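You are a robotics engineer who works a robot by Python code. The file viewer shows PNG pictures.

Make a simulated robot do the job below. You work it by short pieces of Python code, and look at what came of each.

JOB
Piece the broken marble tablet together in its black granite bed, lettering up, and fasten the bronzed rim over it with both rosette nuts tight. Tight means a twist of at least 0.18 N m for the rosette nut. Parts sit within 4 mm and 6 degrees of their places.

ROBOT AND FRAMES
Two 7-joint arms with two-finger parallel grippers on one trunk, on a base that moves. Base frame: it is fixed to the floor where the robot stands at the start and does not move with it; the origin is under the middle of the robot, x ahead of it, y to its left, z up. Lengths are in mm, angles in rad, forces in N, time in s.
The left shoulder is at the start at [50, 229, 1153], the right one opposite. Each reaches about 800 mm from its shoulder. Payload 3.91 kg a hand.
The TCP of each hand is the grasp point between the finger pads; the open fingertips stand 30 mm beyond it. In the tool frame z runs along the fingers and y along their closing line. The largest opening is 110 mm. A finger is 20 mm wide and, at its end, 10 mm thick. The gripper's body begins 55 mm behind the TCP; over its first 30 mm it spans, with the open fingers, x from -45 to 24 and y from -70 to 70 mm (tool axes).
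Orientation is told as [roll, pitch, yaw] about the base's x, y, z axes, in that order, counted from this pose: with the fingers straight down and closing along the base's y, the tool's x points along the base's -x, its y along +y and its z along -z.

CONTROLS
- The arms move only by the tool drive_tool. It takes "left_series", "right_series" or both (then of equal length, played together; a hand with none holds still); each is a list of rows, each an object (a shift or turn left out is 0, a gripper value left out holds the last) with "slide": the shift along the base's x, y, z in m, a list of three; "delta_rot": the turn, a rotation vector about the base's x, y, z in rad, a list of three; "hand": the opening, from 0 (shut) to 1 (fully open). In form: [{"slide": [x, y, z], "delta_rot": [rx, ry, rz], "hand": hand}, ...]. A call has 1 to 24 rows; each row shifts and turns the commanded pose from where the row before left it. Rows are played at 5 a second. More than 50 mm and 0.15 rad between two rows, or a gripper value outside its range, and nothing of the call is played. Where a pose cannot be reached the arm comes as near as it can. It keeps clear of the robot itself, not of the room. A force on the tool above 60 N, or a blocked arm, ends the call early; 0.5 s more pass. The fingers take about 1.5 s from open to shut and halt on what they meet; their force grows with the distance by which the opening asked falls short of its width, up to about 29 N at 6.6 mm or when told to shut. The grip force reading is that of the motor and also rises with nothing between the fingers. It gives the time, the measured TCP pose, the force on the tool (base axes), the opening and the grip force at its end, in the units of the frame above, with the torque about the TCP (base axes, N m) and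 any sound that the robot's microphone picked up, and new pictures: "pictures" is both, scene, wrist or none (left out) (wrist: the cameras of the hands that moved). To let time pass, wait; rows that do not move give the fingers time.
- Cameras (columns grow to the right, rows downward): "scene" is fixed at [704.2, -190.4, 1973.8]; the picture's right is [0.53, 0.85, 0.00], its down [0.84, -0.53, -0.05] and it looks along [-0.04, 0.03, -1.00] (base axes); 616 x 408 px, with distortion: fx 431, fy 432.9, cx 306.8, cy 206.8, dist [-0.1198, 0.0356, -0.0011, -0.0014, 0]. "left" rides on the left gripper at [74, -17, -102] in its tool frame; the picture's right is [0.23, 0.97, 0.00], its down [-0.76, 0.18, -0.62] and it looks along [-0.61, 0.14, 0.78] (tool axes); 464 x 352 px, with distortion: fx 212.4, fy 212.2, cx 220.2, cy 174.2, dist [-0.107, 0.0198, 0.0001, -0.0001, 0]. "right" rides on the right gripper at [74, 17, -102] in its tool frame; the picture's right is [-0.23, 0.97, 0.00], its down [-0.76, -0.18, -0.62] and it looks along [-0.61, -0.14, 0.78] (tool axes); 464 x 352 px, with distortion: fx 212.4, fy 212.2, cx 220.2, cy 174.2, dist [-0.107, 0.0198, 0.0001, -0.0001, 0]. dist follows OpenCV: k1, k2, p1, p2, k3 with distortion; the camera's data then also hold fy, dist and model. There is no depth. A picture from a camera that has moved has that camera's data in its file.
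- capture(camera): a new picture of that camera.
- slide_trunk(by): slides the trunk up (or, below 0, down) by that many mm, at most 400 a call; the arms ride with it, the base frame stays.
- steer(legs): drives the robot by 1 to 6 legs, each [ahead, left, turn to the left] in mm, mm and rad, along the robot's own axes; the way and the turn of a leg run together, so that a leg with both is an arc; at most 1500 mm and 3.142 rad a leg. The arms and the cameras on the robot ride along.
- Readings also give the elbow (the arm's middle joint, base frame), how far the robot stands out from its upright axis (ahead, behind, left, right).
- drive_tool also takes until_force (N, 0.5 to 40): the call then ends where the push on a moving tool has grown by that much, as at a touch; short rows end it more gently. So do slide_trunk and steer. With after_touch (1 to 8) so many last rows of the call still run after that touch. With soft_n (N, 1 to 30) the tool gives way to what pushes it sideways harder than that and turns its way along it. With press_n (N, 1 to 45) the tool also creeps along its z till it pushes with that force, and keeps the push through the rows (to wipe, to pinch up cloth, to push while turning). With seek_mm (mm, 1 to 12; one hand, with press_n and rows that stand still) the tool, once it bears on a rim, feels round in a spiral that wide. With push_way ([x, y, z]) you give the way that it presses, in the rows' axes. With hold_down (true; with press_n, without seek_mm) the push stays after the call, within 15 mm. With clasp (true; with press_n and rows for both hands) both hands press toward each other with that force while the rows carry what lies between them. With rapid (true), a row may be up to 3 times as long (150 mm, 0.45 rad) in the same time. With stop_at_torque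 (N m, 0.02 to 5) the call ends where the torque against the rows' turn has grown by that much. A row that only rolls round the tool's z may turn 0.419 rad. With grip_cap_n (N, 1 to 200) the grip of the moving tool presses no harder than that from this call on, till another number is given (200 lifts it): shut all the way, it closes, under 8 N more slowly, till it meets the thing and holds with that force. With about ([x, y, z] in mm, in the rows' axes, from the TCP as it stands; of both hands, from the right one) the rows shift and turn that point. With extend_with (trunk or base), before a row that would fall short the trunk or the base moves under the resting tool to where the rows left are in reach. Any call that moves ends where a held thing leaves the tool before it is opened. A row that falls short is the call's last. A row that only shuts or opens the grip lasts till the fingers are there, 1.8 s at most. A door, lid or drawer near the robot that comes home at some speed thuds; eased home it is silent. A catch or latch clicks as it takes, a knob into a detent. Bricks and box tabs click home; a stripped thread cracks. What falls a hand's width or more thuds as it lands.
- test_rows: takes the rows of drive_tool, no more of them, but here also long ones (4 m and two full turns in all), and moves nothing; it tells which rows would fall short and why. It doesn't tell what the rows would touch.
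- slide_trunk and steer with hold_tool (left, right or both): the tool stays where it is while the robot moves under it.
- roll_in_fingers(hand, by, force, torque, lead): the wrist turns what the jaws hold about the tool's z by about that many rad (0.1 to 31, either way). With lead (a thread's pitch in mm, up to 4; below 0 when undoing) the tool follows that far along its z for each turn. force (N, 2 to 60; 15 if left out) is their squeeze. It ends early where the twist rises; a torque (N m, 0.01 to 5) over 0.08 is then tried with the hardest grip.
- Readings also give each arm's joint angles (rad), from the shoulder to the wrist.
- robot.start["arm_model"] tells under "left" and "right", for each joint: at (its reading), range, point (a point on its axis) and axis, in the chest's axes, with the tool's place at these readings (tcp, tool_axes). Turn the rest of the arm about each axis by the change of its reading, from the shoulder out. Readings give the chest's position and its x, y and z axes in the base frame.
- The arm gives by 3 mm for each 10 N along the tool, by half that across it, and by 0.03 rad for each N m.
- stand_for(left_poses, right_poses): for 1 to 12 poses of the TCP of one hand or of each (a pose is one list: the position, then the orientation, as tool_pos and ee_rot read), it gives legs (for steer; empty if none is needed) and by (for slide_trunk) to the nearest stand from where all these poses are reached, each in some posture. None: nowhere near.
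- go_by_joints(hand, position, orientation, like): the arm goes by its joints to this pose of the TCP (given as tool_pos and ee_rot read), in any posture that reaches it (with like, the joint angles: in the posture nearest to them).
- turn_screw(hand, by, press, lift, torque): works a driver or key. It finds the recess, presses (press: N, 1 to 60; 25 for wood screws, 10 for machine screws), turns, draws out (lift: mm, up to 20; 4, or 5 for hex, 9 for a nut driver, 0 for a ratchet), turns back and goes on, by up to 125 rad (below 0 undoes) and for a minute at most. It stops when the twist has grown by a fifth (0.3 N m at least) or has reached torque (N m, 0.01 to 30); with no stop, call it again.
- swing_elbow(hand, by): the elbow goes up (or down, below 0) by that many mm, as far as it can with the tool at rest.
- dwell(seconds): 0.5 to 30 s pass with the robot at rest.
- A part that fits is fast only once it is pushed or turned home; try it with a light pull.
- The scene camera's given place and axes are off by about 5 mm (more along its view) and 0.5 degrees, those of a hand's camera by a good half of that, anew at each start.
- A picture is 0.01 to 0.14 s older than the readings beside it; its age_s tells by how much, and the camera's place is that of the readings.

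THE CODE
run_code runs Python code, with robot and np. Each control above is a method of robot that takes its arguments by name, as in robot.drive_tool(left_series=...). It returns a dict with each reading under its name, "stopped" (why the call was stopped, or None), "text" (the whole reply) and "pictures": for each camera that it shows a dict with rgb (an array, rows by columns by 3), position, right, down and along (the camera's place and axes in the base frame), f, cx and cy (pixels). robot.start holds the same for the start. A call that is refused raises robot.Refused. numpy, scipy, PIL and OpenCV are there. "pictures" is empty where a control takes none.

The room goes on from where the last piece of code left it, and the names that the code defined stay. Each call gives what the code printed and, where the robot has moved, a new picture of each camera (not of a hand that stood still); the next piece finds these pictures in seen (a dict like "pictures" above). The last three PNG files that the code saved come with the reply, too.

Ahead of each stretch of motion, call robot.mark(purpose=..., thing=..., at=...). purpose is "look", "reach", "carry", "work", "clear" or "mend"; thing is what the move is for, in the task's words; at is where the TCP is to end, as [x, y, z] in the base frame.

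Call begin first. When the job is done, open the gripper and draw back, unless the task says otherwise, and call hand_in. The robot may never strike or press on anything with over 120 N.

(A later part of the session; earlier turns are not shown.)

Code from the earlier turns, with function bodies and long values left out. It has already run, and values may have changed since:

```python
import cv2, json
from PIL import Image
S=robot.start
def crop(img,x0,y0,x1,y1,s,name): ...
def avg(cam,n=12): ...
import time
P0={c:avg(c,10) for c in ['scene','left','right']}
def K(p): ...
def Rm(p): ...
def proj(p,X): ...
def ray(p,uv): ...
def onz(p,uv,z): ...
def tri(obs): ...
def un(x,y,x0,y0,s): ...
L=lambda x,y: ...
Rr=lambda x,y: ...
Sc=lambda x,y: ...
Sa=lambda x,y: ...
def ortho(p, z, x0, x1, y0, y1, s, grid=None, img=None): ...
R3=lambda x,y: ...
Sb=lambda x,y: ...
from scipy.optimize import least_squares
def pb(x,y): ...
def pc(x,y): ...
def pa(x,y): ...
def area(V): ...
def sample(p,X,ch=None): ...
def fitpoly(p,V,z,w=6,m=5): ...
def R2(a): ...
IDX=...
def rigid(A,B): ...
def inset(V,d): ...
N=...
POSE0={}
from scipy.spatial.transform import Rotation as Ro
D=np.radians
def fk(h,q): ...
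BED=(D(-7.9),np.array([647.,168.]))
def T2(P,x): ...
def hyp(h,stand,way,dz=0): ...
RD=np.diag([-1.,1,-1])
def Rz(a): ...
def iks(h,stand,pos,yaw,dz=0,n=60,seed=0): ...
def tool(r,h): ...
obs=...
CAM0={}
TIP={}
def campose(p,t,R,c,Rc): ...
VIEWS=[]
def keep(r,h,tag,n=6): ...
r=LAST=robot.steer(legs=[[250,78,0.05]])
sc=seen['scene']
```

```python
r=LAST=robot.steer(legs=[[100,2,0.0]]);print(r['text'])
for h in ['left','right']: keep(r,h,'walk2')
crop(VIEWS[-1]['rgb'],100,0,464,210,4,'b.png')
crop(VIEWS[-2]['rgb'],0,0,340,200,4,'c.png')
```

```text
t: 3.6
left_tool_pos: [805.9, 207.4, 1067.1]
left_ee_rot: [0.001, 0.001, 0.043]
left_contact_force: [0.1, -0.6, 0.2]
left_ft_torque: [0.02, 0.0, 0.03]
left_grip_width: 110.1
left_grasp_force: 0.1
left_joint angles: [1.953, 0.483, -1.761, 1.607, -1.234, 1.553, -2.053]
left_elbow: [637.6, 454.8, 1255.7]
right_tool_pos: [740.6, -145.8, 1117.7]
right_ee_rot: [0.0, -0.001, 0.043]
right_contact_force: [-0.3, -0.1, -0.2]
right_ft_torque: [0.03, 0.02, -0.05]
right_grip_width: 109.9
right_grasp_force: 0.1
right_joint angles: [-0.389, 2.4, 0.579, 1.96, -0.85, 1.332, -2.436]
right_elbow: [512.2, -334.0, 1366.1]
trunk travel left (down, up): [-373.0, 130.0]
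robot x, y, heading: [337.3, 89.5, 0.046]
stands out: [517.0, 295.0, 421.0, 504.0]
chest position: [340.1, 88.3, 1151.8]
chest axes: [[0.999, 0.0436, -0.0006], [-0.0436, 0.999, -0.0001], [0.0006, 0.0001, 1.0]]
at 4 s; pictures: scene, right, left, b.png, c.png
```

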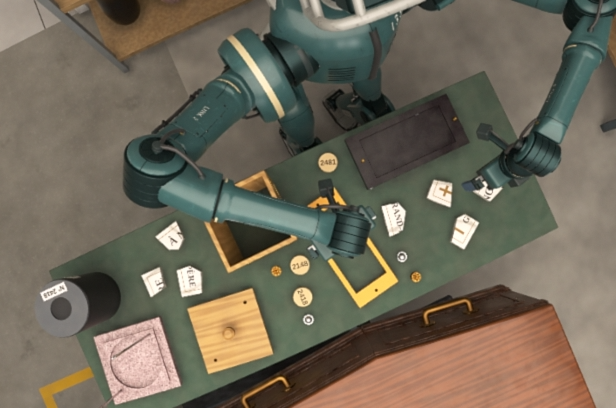

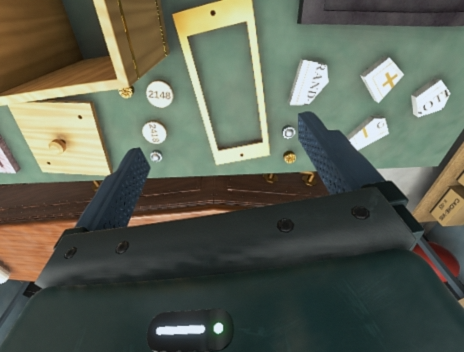

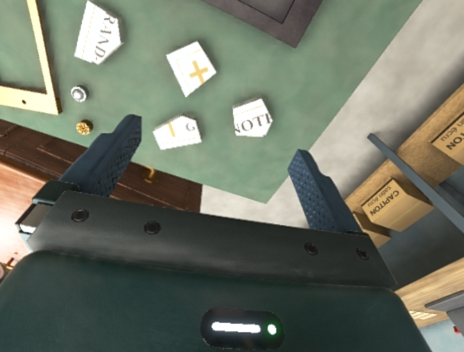

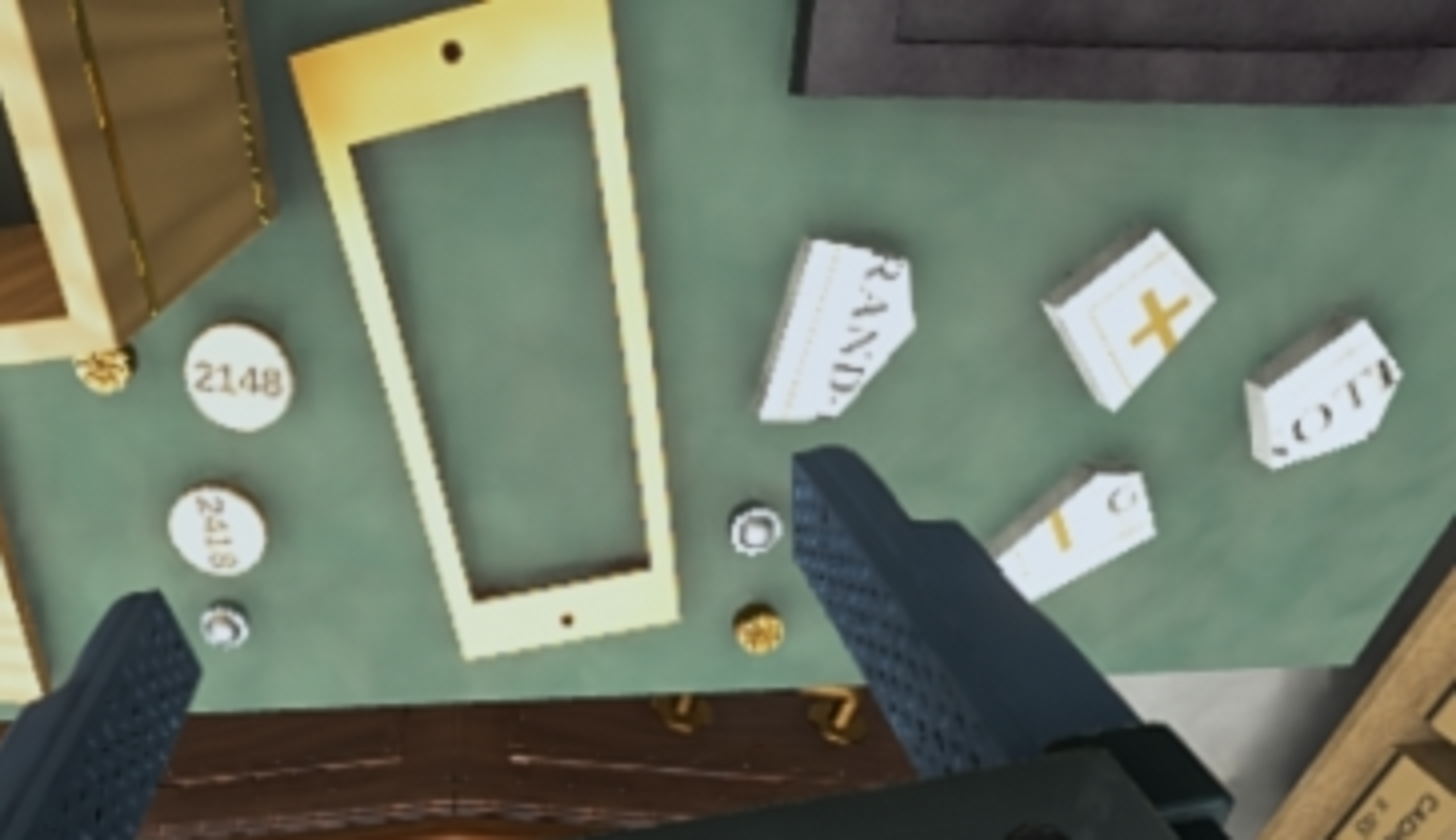

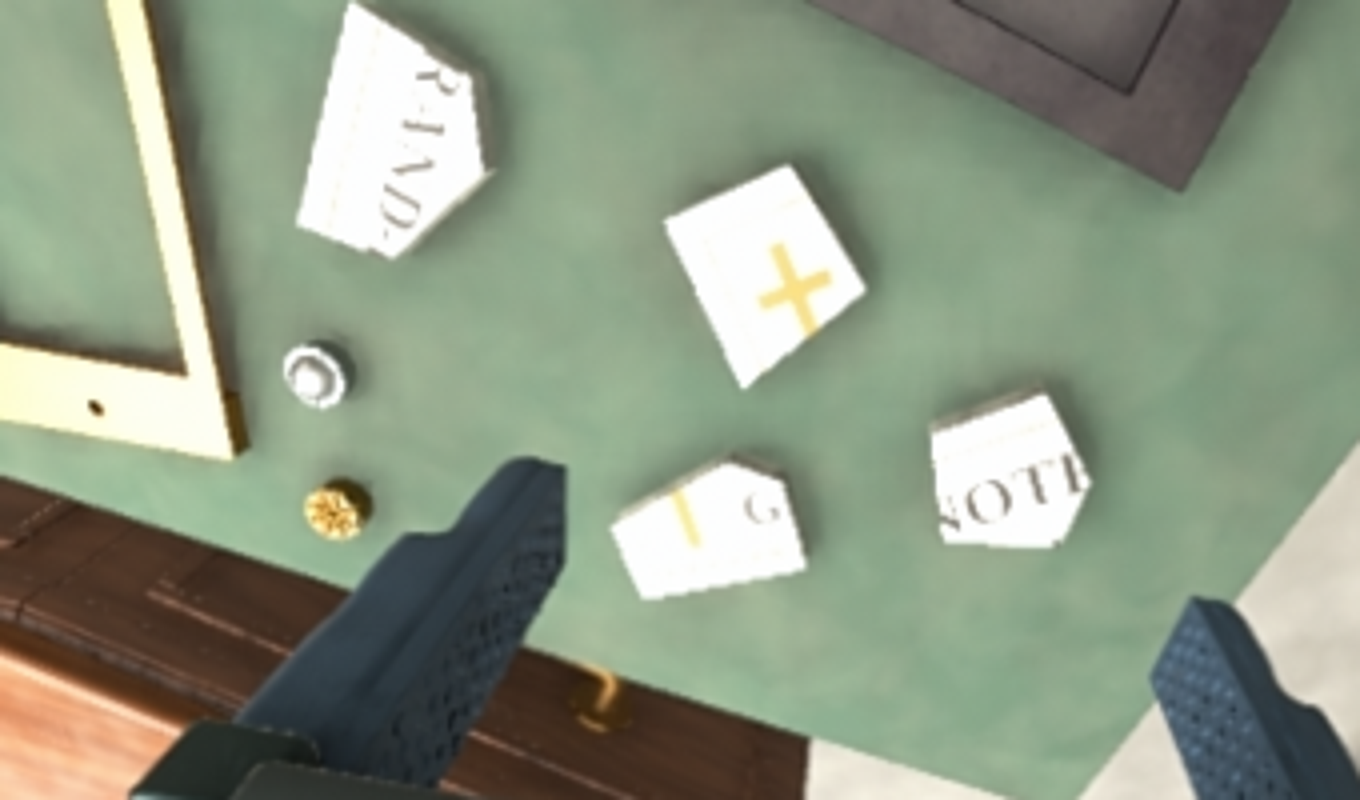

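```python
for p in VIEWS:
    rd=p['rd'];t,R,_=fk(p['h'],p['q']);C=np.array(rd['chest axes']).T
    print(p['h'],p['tag'],p['R'].T@(p['position']-p['t']),np.degrees(Ro.from_matrix(CAM0[p['h']][1].T@Rm(p)@p['R']).as_rotvec()),C@t+rd['chest position']-p['t'])
print(robot.capture(camera='left').keys())
CMD={h:dict(p=np.array(LAST[h+'_tool_pos'],float),yaw=np.degrees(LAST[h+'_ee_rot'][2]),w=110.) for h in ['left','right']}
def path(h,way,step=45,rstep=.14,n=None,smooth=True):
    # way: list of (x,y,z,yaw_deg,opening_mm); returns array of absolute samples
    c=CMD[h];P=np.array([np.r_[c['p'],c['yaw'],c['w']]]+[list(w) for w in way],float)
    def cost(P): d=np.diff(P,axis=0);return np.r_[0,np.cumsum(np.maximum(np.maximum(np.linalg.norm(d[:,:3],axis=1)/step,np.abs(D(d[:,3]))/rstep),1e-6))]
    if smooth and len(P)>2:
        s=cost(P);Q=[P[0]]
        for i in range(1,len(P)-1):
            la,lb=s[i]-s[i-1],s[i+1]-s[i];rr=min(la/2,lb/2,1.2)
            a=P[i]+(P[i-1]-P[i])*rr/la;b=P[i]+(P[i+1]-P[i])*rr/lb
            Q+=[(1-u)**2*a+2*u*(1-u)*P[i]+u*u*b for u in np.linspace(0,1,7)]
        P=np.array(Q+[P[-1]])
    s=cost(P);m=max(int(np.ceil(s[-1]-1e-9)),1) if n is None else n
    u=np.linspace(0,s[-1],m+1)
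    return np.array([np.interp(u,s,P[:,j]) for j in range(5)]).T
def torows(A):
    rows=[]
    for a,b in zip(A[:-1],A[1:]):
        r=dict(slide=[float(v) for v in (b[:3]-a[:3])/1000],delta_rot=[0.,0.,float(D(b[3]-a[3]))])
        if abs(b[4]-a[4])>1e-6: r['hand']=float(np.clip(b[4]/110,0,1))
        rows.append(r)
    return rows
def brief(r,hs):
    for h in hs: print(h,'t',r['t'],'pos',r[h+'_tool_pos'],'cmd',CMD[h]['p'].round(1),'rot',np.degrees(r[h+'_ee_rot']).round(2),'F',r[h+'_contact_force'],'T',r[h+'_ft_torque'],'w',r[h+'_grip_width'],r[h+'_grasp_force'],'\n    q',r[h+'_joint angles'],'el',r[h+'_elbow'],'chest',r['chest position'],'STOP:',r['stopped'])
def play(AA,**kw):
    global LAST
    n=max(len(A) for A in AA.values())
    AA={h:np.vstack([A]+[A[-1:]]*(n-len(A))) for h,A in AA.items()}
    for i in range(0,n-1,24):
        r=LAST=robot.drive_tool(**{h+'_series':torows(A[i:i+25]) for h,A in AA.items()},**kw)
        for h,A in AA.items():
            e=A[min(i+24,n-1)];CMD[h].update(p=e[:3].copy(),yaw=e[3],w=e[4])
            if r['stopped']:
                y=np.degrees(r[h+'_ee_rot'][2]);CMD[h].update(p=np.array(r[h+'_tool_pos'],float),yaw=e[3]+(y-e[3]+180)%360-180)
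        ex=[l for l in r['text'].split('\n') if not l.startswith(('t:','left_','right_','trunk','robot x','stands','chest'))]
        if ex: print(ex)
        if r['stopped']: break
    brief(r,AA);return r
def setw(A,w,i=1):
    A=A.copy();A[:i,4]=A[0,4];A[i:,4]=w;return A
def test(AA):
    for h,A in AA.items():
        B=A if len(A)<=25 else A[np.linspace(0,len(A)-1,25).round().astype(int)]
        print(h,len(A)-1,robot.test_rows(**{h+'_series':torows(B)})['text'])
def centroid(V):
    V=np.array(V);W=np.roll(V,-1,0);c=V[:,0]*W[:,1]-V[:,1]*W[:,0];return ((V+W)*c[:,None]).sum(0)/(3*c.sum())
for k,ix in IDX.items(): print(k,centroid([N[i] for i in ix]))
A=setw(path('left',[(816,173,885,36,90)]),90);test({'left':A})
```

```text
left start [  74.09  -17.17 -104.74] [-0.  0. -0.] [-0.8  -0.98  1.33]
right start [  75.83   18.72 -103.55] [ 0.  0. -0.] [0.08 0.53 0.13]
left walk1 [  73.22  -16.05 -102.9 ] [ 0.08 -0.13 -0.05] [-0.68 -1.29 -1.18]
right walk1 [  75.16   15.47 -103.12] [ 0.11 -0.09 -0.01] [-1.52 -1.52 -1.57]
left walk2 [  71.97  -16.32 -101.64] [-0.02 -0.11 -0.04] [-0.21 -0.37 -1.87]
right walk2 [  75.76   18.78 -102.38] [ 0.03 -0.14  0.06] [-0.9   0.64 -2.08]
dict_keys(['stopped', 'text', 'taken', 'pictures'])
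cross [24.38 92.56]
G [-29.33  75.91]
NOTR [ 23.33 -30.33]
RAND [-29.53  -3.45]
PERE [-24.93 -83.93]
RE [ 31.   -92.34]
A [28.44 31.87]
left 5 every row is in reach
at 4 s; pictures: scene
```

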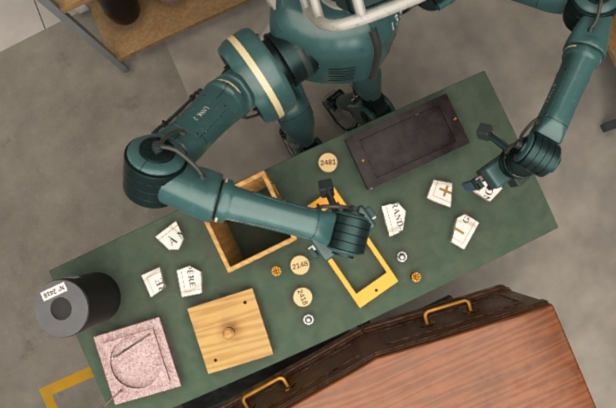

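```python
for p in VIEWS: print(p['h'],p['position'])
g=T2(POSE0['cross'],(22,91))+[-1,-5];print(g)
robot.mark(purpose='reach',thing='marble tablet piece with the cross',at=[g[0],g[1],838])
r=play({'left':setw(path('left',[(g[0],g[1],885,36,84)]),84)})
p=keep(r,'left','hover_cross')
crop(p['rgb'],0,0,464,240,3,'a.png')
Image.fromarray(ortho(p,820,730,980,0,370,4,50)).save('b.png')
```

```text
left [ 397.3   81.7 1169.9]
right [ 313.5 -232.8 1220.3]
left [ 635.2  183.1 1169.1]
right [ 567.3 -137.5 1220.1]
left [ 734.8  187.9 1168.8]
right [ 664.  -130.3 1220. ]
[814.32 168.22]
["left joints allow a turn about the tool's z of: [1.571, -4.538]"]
left t 5.0 pos [813.0, 167.3, 885.7] cmd [814.3 168.2 885. ] rot [ 0.    0.   35.87] F [0.1, -0.3, -1.2] T [0.0, -0.02, 0.0] w 84.1 0.1 
    q [1.67, 0.33, -1.955, 1.545, -1.459, 1.225, -1.381] el [673.0, 414.7, 1175.6] chest [340.0, 88.2, 1151.7] STOP: None
at 5 s; pictures: scene, left, a.png, b.png
```

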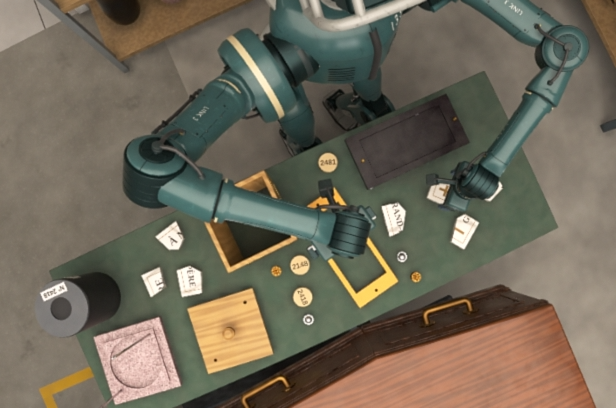

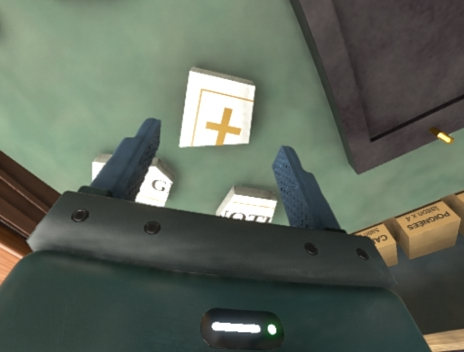

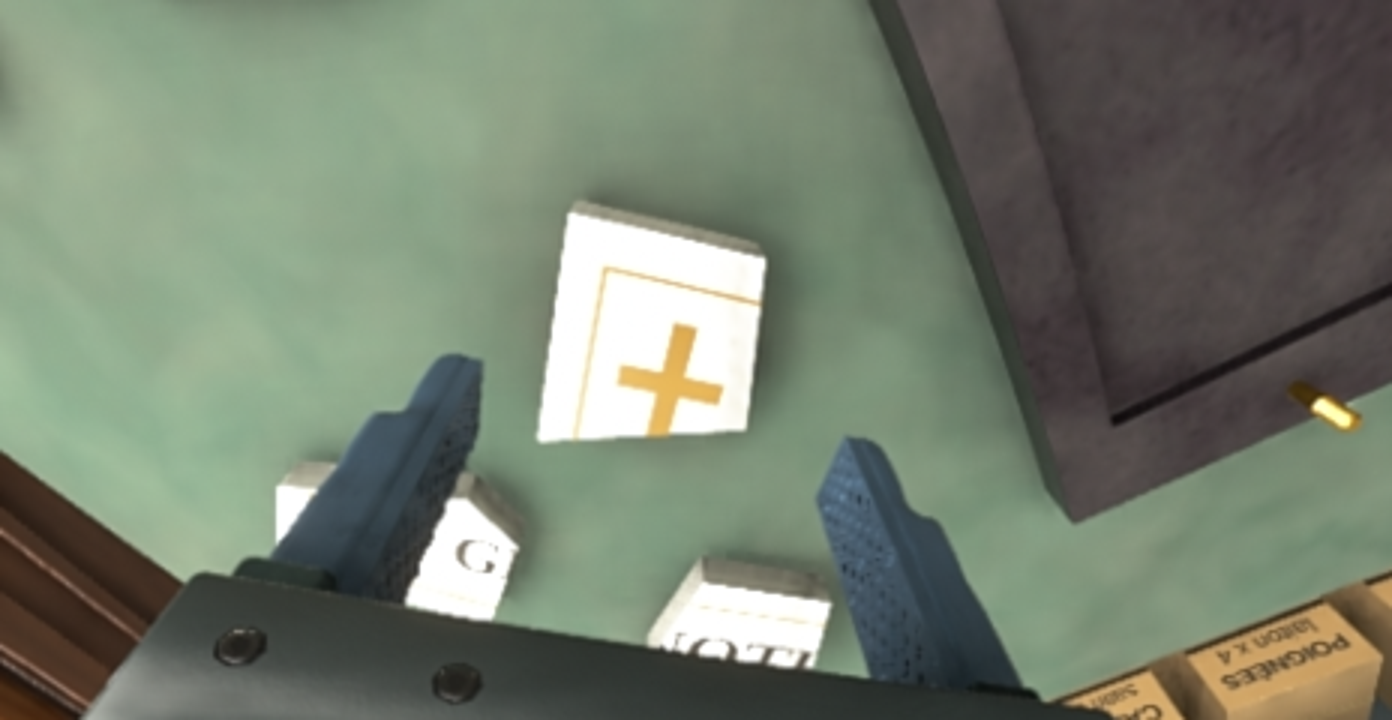

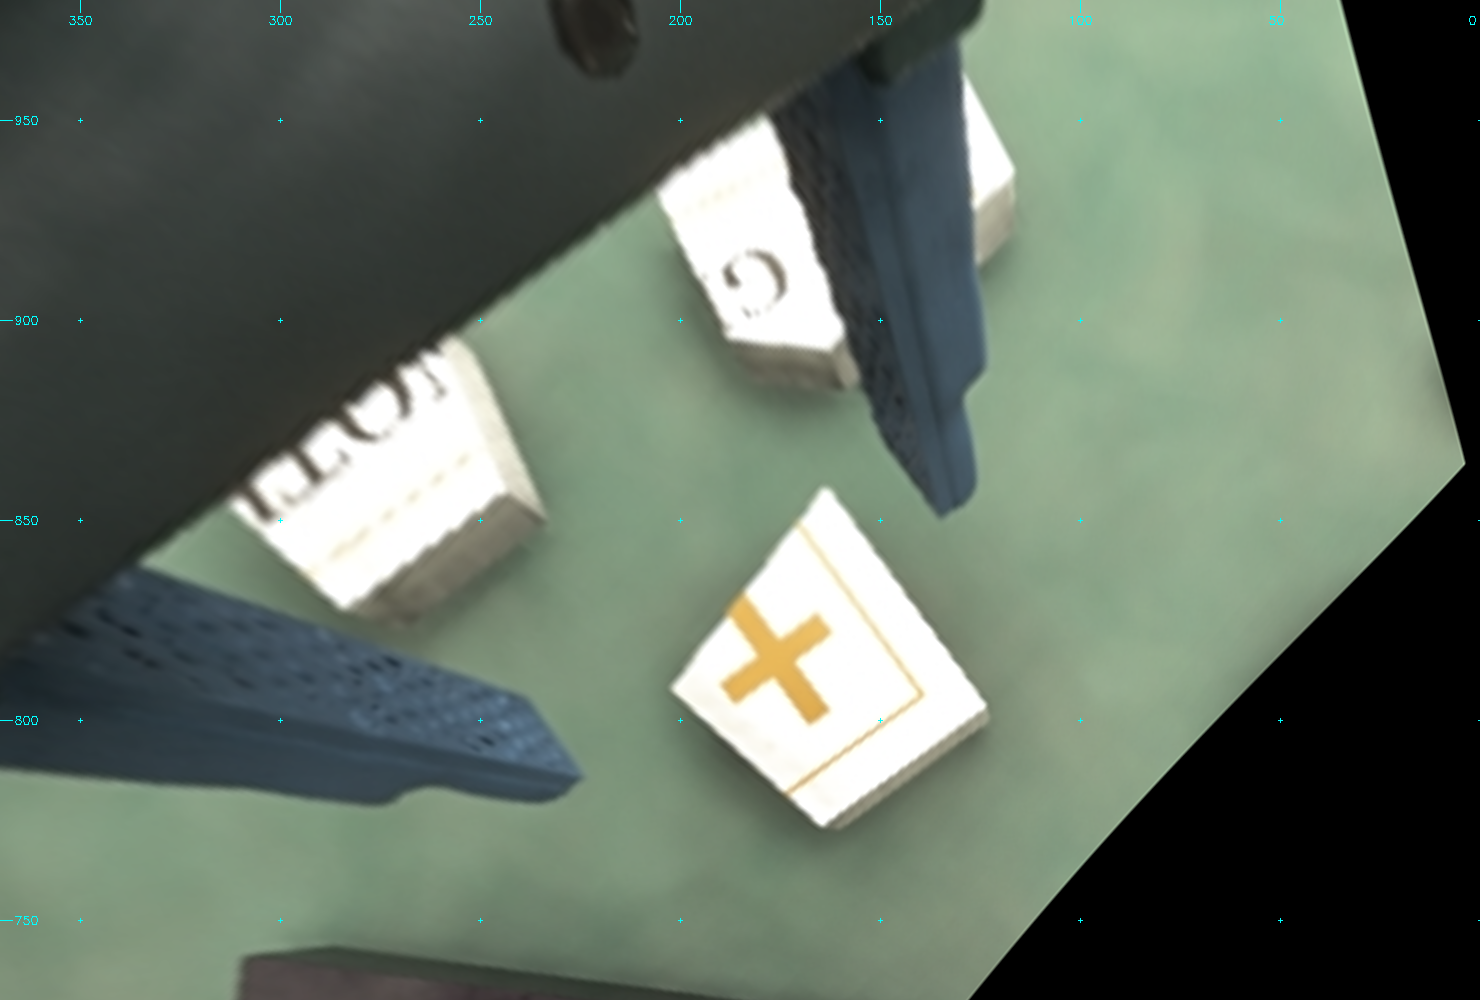

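```python
lib=r'''
from scipy.sparse import lil_matrix
def rv(v): return cv2.Rodrigues(np.array(v,float))[0]
def addp(n,v,s):
    v=np.array(v,float).ravel();PAR[n]=v.copy();PRI[n]=(v.copy(),np.ones(len(v))*s)
def fkpose(rd,h,chest=None):
    t,R,_=fk(h,rd[h+'_joint angles'])
    if chest is None: chest=(np.array(rd['chest position']),np.array(rd['chest axes']).T)
    return chest[1]@t+chest[0],chest[1]@R
def rmean(Rs):
    u,s,vt=np.linalg.svd(np.mean(Rs,0));return u@vt
def chest_avg():
    rs={p['rd']['t']:p['rd'] for p in VIEWS if p['h']!='scene' and p['rd']['t']>3}
    return np.mean([r['chest position'] for r in rs.values()],0),rmean([np.array(r['chest axes']).T for r in rs.values()])
def fuse():
    ch=chest_avg()
    for h in ['left','right']:
        vs=[p for p in VIEWS if p['h']==h]
        for p in vs: p['fk']=fkpose(p['rd'],h,ch if p['rd']['t']>3 and np.linalg.norm(ch[0]-p['rd']['chest position'])<3.5 else None)
        c=np.mean([p['R'].T@(p['position']-(p['t']+p['fk'][0])/2) for p in vs],0);Rc=rmean([Rm(p)@p['R'] for p in vs]+[Rm(p)@p['fk'][1] for p in vs])
        CAMG[h]=(c,Rc)
        for p in vs:
            p['Rf']=rmean([p['R'],Rm(p).T@Rc,p['fk'][1]]);p['tc']=p['position']-p['Rf']@c
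            p['tf']=WT[0]*p['t']+WT[1]*p['tc']+WT[2]*p['fk'][0]
    for i,p in enumerate(VIEWS):
        p['id']='v%d'%i
        if p['id'] not in PAR and p['h']!='scene': addp(p['id'],np.zeros(6),[.35]*3+[.0007]*3)
def vtool(p):
    d=PAR[p['id']];return p['tf']+d[:3],rv(d[3:])@p['Rf']
def vcam(p):
    m=PAR['cam_'+p['h']]
    if p['h']=='scene': return P0['scene']['position']+m[:3],SCR@rv(m[3:])
    t,R=vtool(p);return t+R@m[:3],CAM0[p['h']][1]@rv(m[3:])@R.T
def cal(p):
    q=dict(p);q['position'],M=vcam(p);q['right'],q['down'],q['along']=M;return q
def rect(a,b): return np.array([[a,b],[-a,b],[-a,-b],[a,-b]],float)
def frame(p,k):
    # frame whose z=0 is the top face
    n=p['state'][k];v=PAR[n]
    if '_hand' in n:
        t,R=vtool(p);return t+R@RD@v[:3],R@RD@rv([v[4],v[5],0])@Rz(v[3])
    if k=='bed': z=PAR['zbed'][0]
    elif k=='rim': z=PAR['zrim'][0] if '_tab' in n else v[3]
    elif '_tab' in n: z=PAR['ztab'][0]+PAR['th'][0]
    else: z=PAR['zbed'][0]-PAR['dep'][0]+PAR['th'][0]
    return np.array([v[1],v[2],z]),Rz(v[0])
def deps(p,k):
    n=p['state'][k];d=[n,'cam_'+p['h'],'bias_'+p['h']]+([p['id']] if p['h']!='scene' else [])
    if k=='bed': return d+['zbed','dep','bed_s','ztab']
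    if k=='rim': return d+['zrim','rim_s']
    return d+[k+'_s','th']+([] if '_hand' in n else ['ztab'] if '_tab' in n else ['zbed','dep'])
def loops(k):
    if k=='bed': s=PAR['bed_s'];return [(rect(*s[:2]),PAR['zbed'][0]-PAR['ztab'][0]),(rect(*s[2:])[::-1],PAR['dep'][0])]
    if k=='rim': s=PAR['rim_s'];return [(rect(*s[:2]),RIMT),(rect(*s[2:])[::-1],RIMT)]
    return [(PAR[k+'_s'].reshape(-1,2),PAR['th'][0])]
def edges(p,k):
    t,R=frame(p,k);A=[];B=[]
    for V,h in loops(k):
        W=np.roll(V,-1,0)
        for z in (0,h): zz=-np.ones(len(V))*z;A.append(np.c_[V,zz]);B.append(np.c_[W,zz])
    return np.vstack(A)@R.T+t,np.vstack(B)@R.T+t
def handmask(p):
    m=np.zeros(p['rgb'].shape[:2],np.uint8)
    if p['h']=='scene': return p.get('mask',m)
    q=cal(p);t,R=vtool(p);w=p['w']/2
    def hull(X): cv2.fillConvexPoly(m,cv2.convexHull(proj(q,np.array(X)@R.T+t).round().astype(np.int32)),1)
    for s in (-1,1):
        hull([[x,s*y,z] for x in(-10,10) for y in(w,w+11) for z in(-55,30)]);hull([[x,s*y,z] for x in(-12,12) for y in(w,w+18) for z in(-55,0)])
    uv=proj(q,np.array([[24,y,-55] for y in np.linspace(-70,90,30)])@R.T+t)
    hull([[x,y,-55] for x in(-20,) for y in(-30,30)])
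    top=dict(left=[(0,195),(60,183),(230,212),(380,230),(464,330)],right=[(0,310),(62,226),(230,205),(392,176),(464,230)])[p['h']]
    cv2.fillPoly(m,[np.array(top+[(464,352),(0,352)],np.int32)],1)
    return cv2.dilate(m,np.ones((7,7),np.uint8))
def hits(C,X,t,R,V,h,mg=1.5):
    c=(C-t)@R;x=(X-t)@R;e=np.roll(V,-1,0)-V;e/=np.linalg.norm(e,axis=1)[:,None]
    n=np.vstack([np.c_[e[:,1],-e[:,0],np.zeros(len(V))],[0,0,1],[0,0,-1]]);o=np.r_[(n[:-2,:2]*V).sum(1)+mg,.3,h]
    a=n@c-o;b=(x-c)@n.T;b[np.abs(b)<1e-9]=1e-9;s=-a/b
    return np.where(b<0,s,0).max(1)<np.minimum(np.where(b>0,s,9).min(1),1)
BOX=np.array([[712,-212],[532,-192],[508,-385],[690,-405.]])
def detect(p,win=2.,ks=None):
    q=cal(p);C=q['position'];m=handmask(p);H,W=m.shape;out=p.setdefault('obs',{})
    for k in (ks or p['state']):
        A,B=edges(p,k);t,R=frame(p,k);i0=0;O=[]
        for li,(V,h) in enumerate(loops(k)):
            nv=len(V)
            for i in range(nv):
                for low in (0,1):
                    j=i0+i+low*nv;a,b=A[j],B[j];Ln=np.linalg.norm(b-a);d=(b-a)/Ln;nn=np.cross(d,R[:,2]);vis=(C-a)@nn>0
                    if low and (not vis or k=='rim'): continue
                    X=a+np.arange(3,Ln-3,.5)[:,None]*d;c=(X-C)@Rm(q).T
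                    X=X[(c[:,2]>20)&(c[:,0]**2+c[:,1]**2<3*c[:,2]**2)]
                    if len(X)<4: continue
                    uv=proj(q,X);cum=np.r_[0,np.cumsum(np.linalg.norm(np.diff(uv,axis=0),axis=1))]
                    sel=np.unique(np.searchsorted(cum,np.arange(1,cum[-1]-1,1.5 if k in IDX else 2.5)))
                    if len(sel)<2: continue
                    X=X[sel];uv=uv[sel]
                    tg=proj(q,X+.3*d)-uv;tg/=np.linalg.norm(tg,axis=1)[:,None];n2=np.c_[tg[:,1],-tg[:,0]];n2*=np.sign(((proj(q,X+.3*nn)-uv)*n2).sum(1))[:,None]
                    ok=(uv[:,0]>4)&(uv[:,0]<W-5)&(uv[:,1]>4)&(uv[:,1]<H-5)
                    ok&=m[np.clip(uv[:,1],0,H-1).astype(int),np.clip(uv[:,0],0,W-1).astype(int)]==0
                    sw=np.abs(((proj(q,X+(A[i0+i+(1-low)*nv]-a))-uv)*n2).sum(1)) if vis else np.full(len(X),99.)
                    ok&=sw>2.6
                    ok&=~hits(C,X,np.array([0,0,1010.]),np.eye(3),BOX,210,5)
                    for k2 in p['state']:
                        if k2!=k and k2 in IDX: ok&=~hits(C,X,*frame(p,k2),*loops(k2)[0],mg=2.5)
                        if k2=='bed' and k!='bed' and '_tab' in p['state'][k]: ok&=~hits(C,X,*frame(p,k2),*loops(k2)[0])
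                    if k=='bed' and li==1 and not vis: continue
                    if ok.sum()<2: continue
                    uv=uv[ok];n2=n2[ok];tg=tg[ok];sw=sw[ok];ds=np.arange(-win-1.5,win+1.51,.125)
                    G=0
                    for o in (-1,0,1):
                        U=(uv[:,None]+ds[None,:,None]*n2[:,None]+o*tg[:,None]).astype(np.float32);G=G+cv2.remap(p['f32'],U[...,0],U[...,1],cv2.INTER_CUBIC)/3
                    g=G[:,8:]-G[:,:-8];dd=ds[4:-4]
                    if k!='bed' and not low: g=-g[...,:2].mean(2)
                    elif k=='bed' and vis: g=g.mean(2)*(1 if low else -1)
                    else: g=np.linalg.norm(g,axis=2)/1.7
                    g2=np.where(np.abs(dd)[None]<=np.minimum(win,sw*.6)[:,None],g,-1);kk=g2.argmax(1);ar=np.arange(len(kk));pk=g[ar,kk]
                    good=(pk>7)&(pk>=g[ar,kk-1])&(pk>=g[ar,kk+1])
                    wg=np.clip(g-.6*pk[:,None],0,None)*(np.abs(dd[None]-dd[kk][:,None])<1.1);off=(wg*dd).sum(1)/np.maximum(wg.sum(1),1e-9)
                    for u in (uv+off[:,None]*n2)[good]: O.append([j,u[0],u[1],(0 if low or k=='bed' else 3 if k=='rim' else 2 if vis else 1),.6 if low else 1])
            i0+=2*nv
        if O:
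            O=np.array(O);n=cv2.undistortPointsIter(O[:,1:3].reshape(-1,1,2).copy(),K(p),np.array(p['dist'],float),None,None,(3,50,1e-9)).reshape(-1,2)
            out[k]=dict(j=O[:,0].astype(int),uv=O[:,1:3],ty=O[:,3].astype(int),w=O[:,4],n=np.c_[n,np.ones(len(n))])
        else: out.pop(k,None)
def eres(p,k):
    o=p['obs'][k];C,M=vcam(p);A,B=edges(p,k);l=np.cross((A-C)@M.T,(B-C)@M.T);l/=np.linalg.norm(l[:,:2],axis=1)[:,None]
    return (l[o['j']]*o['n']).sum(1)*p['f']-np.r_[0,PAR['bias_'+p['h']]][o['ty']]
def solve(views,free=None,its=4,sig=.7,cs=.4):
    bl=[(lambda p=p,k=k:eres(p,k),deps(p,k),p['obs'][k]['w']/sig,cs) for p in views for k in p.get('obs',{}) if k in p['state']]+[e for e in EXTRA if free is None or set(e[1])&set(free)]
    names=sorted({n for b in bl for n in b[1] if free is None or n in free});ix={};n0=0
    for n in names: ix[n]=np.arange(n0,n0+len(PAR[n]));n0+=len(PAR[n])
    for it in range(its):
        Hs=np.zeros((n0,n0));g=np.zeros(n0)
        for n in names: Hs[ix[n],ix[n]]+=1/PRI[n][1]**2;g[ix[n]]+=(PAR[n]-PRI[n][0])/PRI[n][1]**2
        for f,dp,w,c in bl:
            dp=[n for n in dict.fromkeys(dp) if n in ix]
            if not dp: continue
            r=f();J=[]
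            for n in dp:
                for i in range(len(PAR[n])): PAR[n][i]+=1e-5;J.append((f()-r)/1e-5);PAR[n][i]-=1e-5
            J=np.array(J);ww=w**2/(1+(r/c)**2);I=np.concatenate([ix[n] for n in dp]);Hs[np.ix_(I,I)]+=(J*ww)@J.T;g[I]+=(J*ww)@r
        Cv=np.linalg.inv(Hs);d=-Cv@g
        for n in names: PAR[n]+=d[ix[n]];SD[n]=np.sqrt(np.diag(Cv)[ix[n]])
def overlay(p,name,box=(0,0,464,240),s=3,pts=True):
    x0,y0,x1,y1=box;q=cal(p);im=np.array(Image.fromarray(p['rgb'][y0:y1,x0:x1]).resize(((x1-x0)*s,(y1-y0)*s),Image.BICUBIC))
    for k in p['state']:
        for a,b in zip(*edges(p,k)):
            X=np.linspace(a,b,20);c=(X-q['position'])@Rm(q).T;X=X[(c[:,2]>20)&(c[:,0]**2+c[:,1]**2<3*c[:,2]**2)]
            if len(X)>1: cv2.polylines(im,[(((proj(q,X)-[x0,y0]+.5)*s-.5)*8).astype(np.int32)],False,(255,0,0),1,cv2.LINE_AA,3)
        if pts and k in p.get('obs',{}):
            for u in p['obs'][k]['uv']: cv2.circle(im,tuple(((u-[x0,y0]+.5)*s).astype(int).tolist()),1,(0,90,255),-1)
    if name: Image.fromarray(im).save(name)
    return im
def report(ns):
    for n in ns: print(n,np.round(PAR[n],3).tolist(),'+-',np.round(SD.get(n,0),3).tolist())
'''
exec(lib)
PAR={};PRI={};SD={};CAMG={};EXTRA=[];WT=(.3,.35,.35);RIMT=np.array([12,4,12,4.]);SCR=Rm(P0['scene'])
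P0['scene'].update(h='scene',tag='start');VIEWS.append(P0['scene'])
fuse()
for h,sy in (('left',-1),('right',1)):
    addp('cam_'+h,np.r_[CAMG[h][0],0,0,0],[2.5]*3+[.005]*3);print(CAMG[h][0])
PAR['cam_left'][:3]=[74.5,-17.2,-100];PAR['cam_right'][:3]=[72.5,18.5,-100]
addp('cam_scene',np.zeros(6),[5,5,10,.009,.009,.009]);PAR['cam_scene'][:2]=[-1,-6]
for h in ['left','right','scene']: addp('bias_'+h,[.2,.1,.1],.25)
addp('ztab',[802],10);addp('th',[16],5);addp('zbed',[820],10);addp('dep',[4],3);addp('zrim',[815],10)
addp('bed_s',[74,156,55,122],5);addp('rim_s',[63,152.5,49,113.5],5);addp('bed_0',[BED[0],647,165],[.1,20,20]);addp('rim_tab',[D(92.2),800,-131],[.1,20,20])
STATE={'bed':'bed_0','rim':'rim_tab'}
for k,ix in IDX.items():
    addp(k+'_s',inset([N[i] for i in ix],.6),1.5);addp(k+'_tab',[POSE0[k][0],*(POSE0[k][1]+[-1,-6])],[.2,30,30]);STATE[k]=k+'_tab'
for p in VIEWS: p['state']=dict(STATE)
t0=time.time()
for win,cs in ((4,2),(3,1),(2,.5),(1.5,.4)):
    for p in VIEWS: detect(p,win)
    solve(VIEWS,its=3,cs=cs)
print(time.time()-t0)
GL=['cam_left','cam_right','cam_scene','bias_left','bias_right','bias_scene','ztab','th','zbed','dep','zrim','bed_s','rim_s','bed_0','rim_tab']
report(GL)
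for p in VIEWS: print(p['h'],p['tag'],PAR.get(p['id'],np.zeros(3))[:3],{k:(len(o['j']),round(float(np.median(np.abs(eres(p,k)))),2)) for k,o in p['obs'].items()})
overlay(VIEWS[6],'a.png');overlay(VIEWS[2],'b.png');overlay(VIEWS[3],'c.png')
```

```text
[  72.68  -16.17 -103.42]
[  75.18   17.71 -103.59]
2.994821310043335
cam_left [76.127, -18.021, -104.029, 0.0, 0.002, -0.002] +- [0.86, 0.859, 1.707, 0.001, 0.001, 0.001]
cam_right [73.51, 18.631, -102.878, 0.002, 0.004, 0.003] +- [1.188, 1.03, 1.712, 0.001, 0.002, 0.001]
cam_scene [-1.71, 0.784, -2.044, 0.009, -0.0, 0.0] +- [3.88, 3.3, 2.413, 0.003, 0.003, 0.002]
bias_left [0.191, 0.359, 0.376] +- [0.11, 0.132, 0.118]
bias_right [0.217, 0.29, 0.282] +- [0.119, 0.125, 0.107]
bias_scene [0.194, 0.1, 0.268] +- [0.104, 0.25, 0.101]
ztab [802.319] +- [1.771]
th [15.426] +- [0.372]
zbed [823.471] +- [1.745]
dep [5.243] +- [0.269]
zrim [814.942] +- [1.784]
bed_s [74.917, 154.821, 55.0, 120.782] +- [0.111, 0.215, 5.0, 0.255]
rim_s [62.699, 151.888, 50.601, 115.676] +- [0.249, 0.333, 0.341, 0.295]
bed_0 [-0.133, 645.718, 158.688] +- [0.001, 0.827, 0.821]
rim_tab [1.609, 799.854, -135.148] +- [0.002, 1.016, 0.979]
left start [0.   0.16 0.04] {'bed': (188, 0.1), 'rim': (18, 0.12), 'cross': (5, 0.22), 'RAND': (12, 0.18)}
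right start [ 0.18 -0.01  0.17] {'bed': (115, 0.1), 'rim': (18, 0.06), 'NOTR': (11, 0.21), 'A': (12, 0.14), 'RE': (9, 0.28)}
left walk1 [-0.01 -0.19  0.29] {'bed': (140, 0.11), 'rim': (99, 0.07), 'cross': (39, 0.08), 'G': (62, 0.12), 'NOTR': (58, 0.11), 'RAND': (78, 0.08)}
right walk1 [-0.11  0.01 -0.09] {'bed': (125, 0.08), 'rim': (147, 0.08), 'cross': (52, 0.07), 'NOTR': (66, 0.1)}
left walk2 [-0.08  0.07  0.03] {'rim': (74, 0.08), 'cross': (50, 0.09), 'G': (41, 0.11), 'NOTR': (56, 0.14), 'RAND': (62, 0.09), 'bed': (19, 0.1)}
right walk2 [-0.03  0.01 -0.1 ] {'bed': (76, 0.11), 'rim': (189, 0.09), 'cross': (63, 0.06), 'G': (50, 0.08), 'NOTR': (79, 0.07), 'RAND': (74, 0.1)}
left hover_cross [ 0.07 -0.05 -0.35] {'bed': (228, 0.1), 'cross': (174, 0.09), 'G': (21, 0.13), 'NOTR': (73, 0.1)}
scene start [0. 0. 0.] {'bed': (30, 0.07), 'rim': (152, 0.07), 'cross': (24, 0.04), 'G': (26, 0.05), 'NOTR': (24, 0.07), 'RAND': (32, 0.08), 'PERE': (33, 0.04), 'RE': (23, 0.04), 'A': (28, 0.05)}
at 5 s; pictures: a.png, b.png, c.png
```

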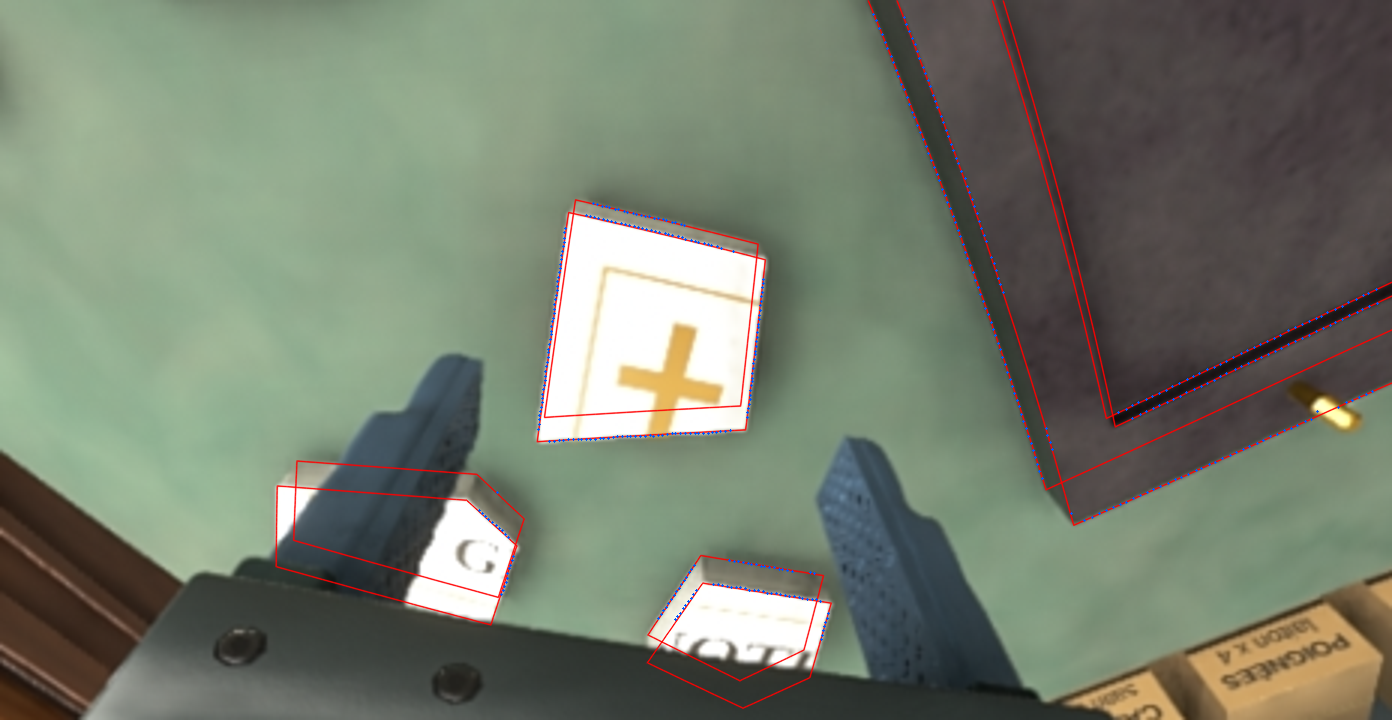

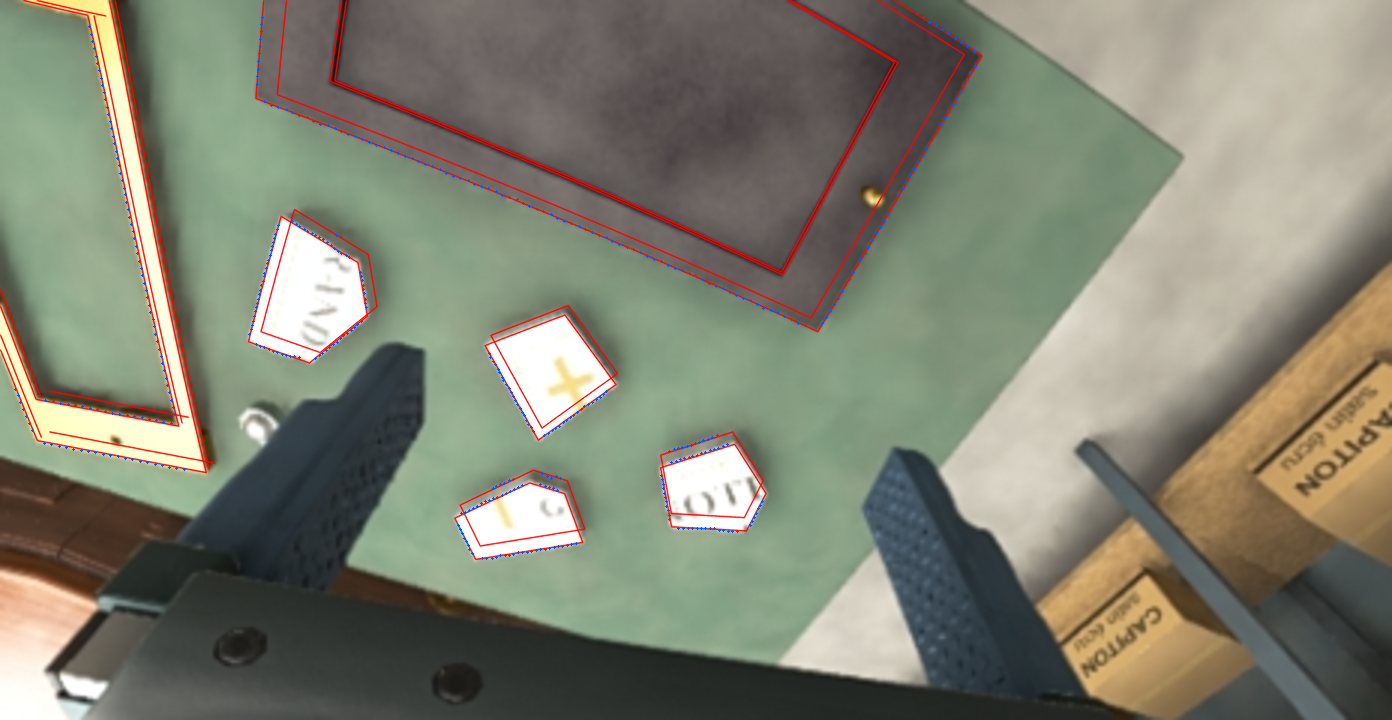

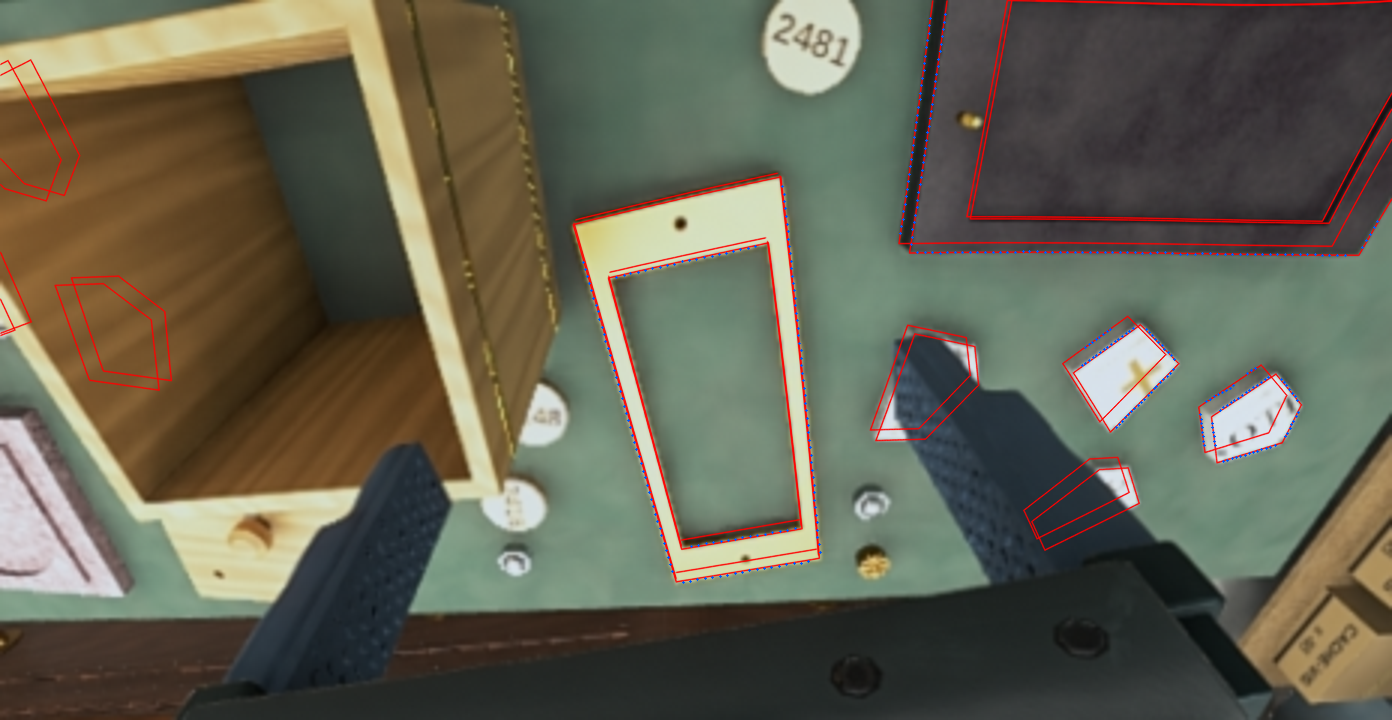

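```python
addp('fing',[9.7,0.],[.5,.8])
TIPOBS={h:[(np.sign(X[0]),np.sign(X[1]),110.,uv) for X,uv in zip(*TIP[h])] for h in TIP}
TIPOBS['left']+=[(1,-1,84.,un(482,361,0,0,3)),(1,1,84.,un(846,436,0,0,3)),(-1,1,84.,un(816,497,0,0,3))]
def tipres(h):
    m=PAR['cam_'+h];f=PAR['fing'];q=campose(P0[h],np.zeros(3),np.eye(3),m[:3],CAM0[h][1]@rv(m[3:]))
    return (proj(q,[[a*f[0],b*(w/2+f[1]),30] for a,b,w,u in TIPOBS[h]])-[o[3] for o in TIPOBS[h]]).ravel()
EXTRA[:]=[(lambda h=h:tipres(h),['cam_'+h,'fing'],1/.5,2) for h in TIP]
def refit(views=None,rounds=((1.5,.4),),free=None):
    for win,cs in rounds:
        for p in (views or VIEWS): detect(p,win)
        solve(VIEWS if free is None else views,free=free,its=3,cs=cs)
refit();report(GL+['fing']);print(tipres('left'),tipres('right'))
def shape(k): return PAR[k+'_s'].reshape(-1,2)
def grasp(k,ei,along,n=None):
    # pad flat on edge ei; 'along' = shape point the closing line goes through. returns centre (base), outward normal angle, width
    V=shape(k);a,b=V[ei],V[(ei+1)%len(V)];t=(b-a)/np.linalg.norm(b-a);nn=np.array([t[1],-t[0]])
    Q=np.vstack([np.linspace(V[i],V[(i+1)%len(V)],400) for i in range(len(V))]);s=(np.array(along)-a)@t
    w=(-(Q-a)@nn)[np.abs((Q-a)@t-s)<10].max();c=a+s*t-nn*w/2;v=PAR[n or STATE[k]]
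    return R2(v[0])@c+v[1:3],np.degrees(np.arctan2(nn[1],nn[0])+v[0]),w,c
print(grasp('cross',0,(22,90)))
for k in IDX: print(k,shape(k).round(1).tolist())
```

```text
cam_left [76.508, -17.395, -102.266, -0.001, 0.002, -0.003] +- [0.498, 0.242, 0.765, 0.001, 0.001, 0.001]
cam_right [74.056, 18.52, -101.316, 0.002, 0.004, 0.003] +- [0.535, 0.287, 0.794, 0.001, 0.001, 0.001]
cam_scene [-1.763, 0.643, -3.236, 0.009, -0.001, 0.001] +- [3.863, 3.153, 1.735, 0.003, 0.003, 0.001]
bias_left [0.182, 0.337, 0.372] +- [0.107, 0.118, 0.117]
bias_right [0.201, 0.28, 0.278] +- [0.117, 0.12, 0.107]
bias_scene [0.182, 0.1, 0.27] +- [0.102, 0.25, 0.1]
ztab [800.333] +- [0.928]
th [15.503] +- [0.359]
zbed [821.557] +- [0.88]
dep [5.246] +- [0.268]
zrim [813.087] +- [1.008]
bed_s [74.906, 154.918, 55.0, 120.874] +- [0.101, 0.174, 5.0, 0.229]
rim_s [62.737, 151.944, 50.652, 115.705] +- [0.242, 0.308, 0.328, 0.275]
bed_0 [-0.133, 645.174, 158.889] +- [0.001, 0.439, 0.322]
rim_tab [1.608, 799.208, -135.221] +- [0.001, 0.602, 0.331]
fing [9.758, 1.421] +- [0.131, 0.315]
[ 0.51 -0.33 -0.03  0.29  0.1  -0.04  0.04  0.01 -0.   -0.4  -0.22 -0.05 -0.05  0.63] [-0.03  0.2  -0.09 -0.12 -0.03 -0.31 -0.09  0.21]
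(array([811.83, 164.5 ]), np.float64(-53.989124508474575), np.float64(60.77759834346667), array([22.  , 89.33]))
cross [[55.6, 119.8], [-13.7, 119.7], [5.0, 57.5], [55.6, 67.8]]
G [[-54.6, 119.7], [-54.7, 35.9], [-9.8, 35.8], [3.7, 56.5], [-14.3, 119.4]]
NOTR [[55.6, -4.7], [5.7, 6.0], [-16.8, -42.8], [10.5, -64.6], [55.8, -55.9]]
RAND [[-55.0, 35.6], [-54.0, -48.6], [-16.9, -42.0], [4.9, 6.4], [-9.9, 33.3]]
PERE [[-53.7, -48.9], [-54.3, -120.5], [-0.1, -121.2], [10.1, -65.5], [-17.3, -43.4]]
RE [[54.6, -57.6], [11.3, -65.8], [1.1, -120.8], [54.9, -120.8]]
A [[54.9, 66.3], [5.0, 56.0], [-9.4, 34.9], [6.2, 6.9], [55.7, -2.6]]
at 5 s; pictures: none, as the robot has not moved
```

```python
def yawof(R): M=R@RD;return np.degrees(np.arctan2(M[1,0],M[0,0]))
def near(a,b): return b+(a-b+180)%360-180
def sync(p):
    t,R=vtool(p);c=CMD[p['h']];y=near(yawof(R),c['yaw']);print('sync',t-c['p'],round(y-c['yaw'],2));c.update(p=t.copy(),yaw=y)
def snap(h,tag,n=6):
    p=keep(LAST,h,tag,n);p['state']=dict(STATE);p['cmd']=np.r_[CMD[h]['p'],CMD[h]['yaw']]
    for k in list(p['state']):
        if '_hand' in p['state'][k] and HELD.get(h)!=k: del p['state'][k]
    fuse();return p
HELD={}
def addrow(A,w,n=1):
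    b=A[-1].copy();b[4]=w;return np.vstack([A]+[b]*n)
sync(VIEWS[6])
c,a,w,_=grasp('cross',0,(22,90))
r=play({'left':addrow(path('left',[(c[0],c[1],838.5,a+90,84)],step=20),84)})
robot.mark(purpose='reach',thing='marble tablet piece with the cross',at=[c[0],c[1],838.5])
p=snap('left','at_cross');refit([p],((3,1),(1.5,.4)));print(vtool(p)[0],p['t'],p['tc'],p['fk'][0],grasp('cross',0,(22,90)))
overlay(p,'a.png')
```

```text
sync [-1.76 -0.9  -0.68] -0.09
["left joints allow a turn about the tool's z of: [1.571, -4.363]"]
left t 6.2 pos [813.8, 165.9, 838.1] cmd [811.8 164.5 838.5] rot [ 0.17  0.   36.21] F [-0.2, 0.1, -0.2] T [0.0, -0.02, -0.01] w 84.1 0.0 
    q [1.581, 0.298, -1.99, 1.482, -1.52, 1.159, -1.381] el [676.0, 406.6, 1149.0] chest [340.0, 88.3, 1151.6] STOP: None
[814.15 166.01 837.51] [813.8 165.9 838.1] [813.76 165.41 837.24] [813.9  166.05 836.98] (array([811.72, 164.39]), np.float64(-53.9366034977843), np.float64(60.5939208593254), array([22.  , 89.36]))
at 6 s; pictures: scene, left, a.png
```

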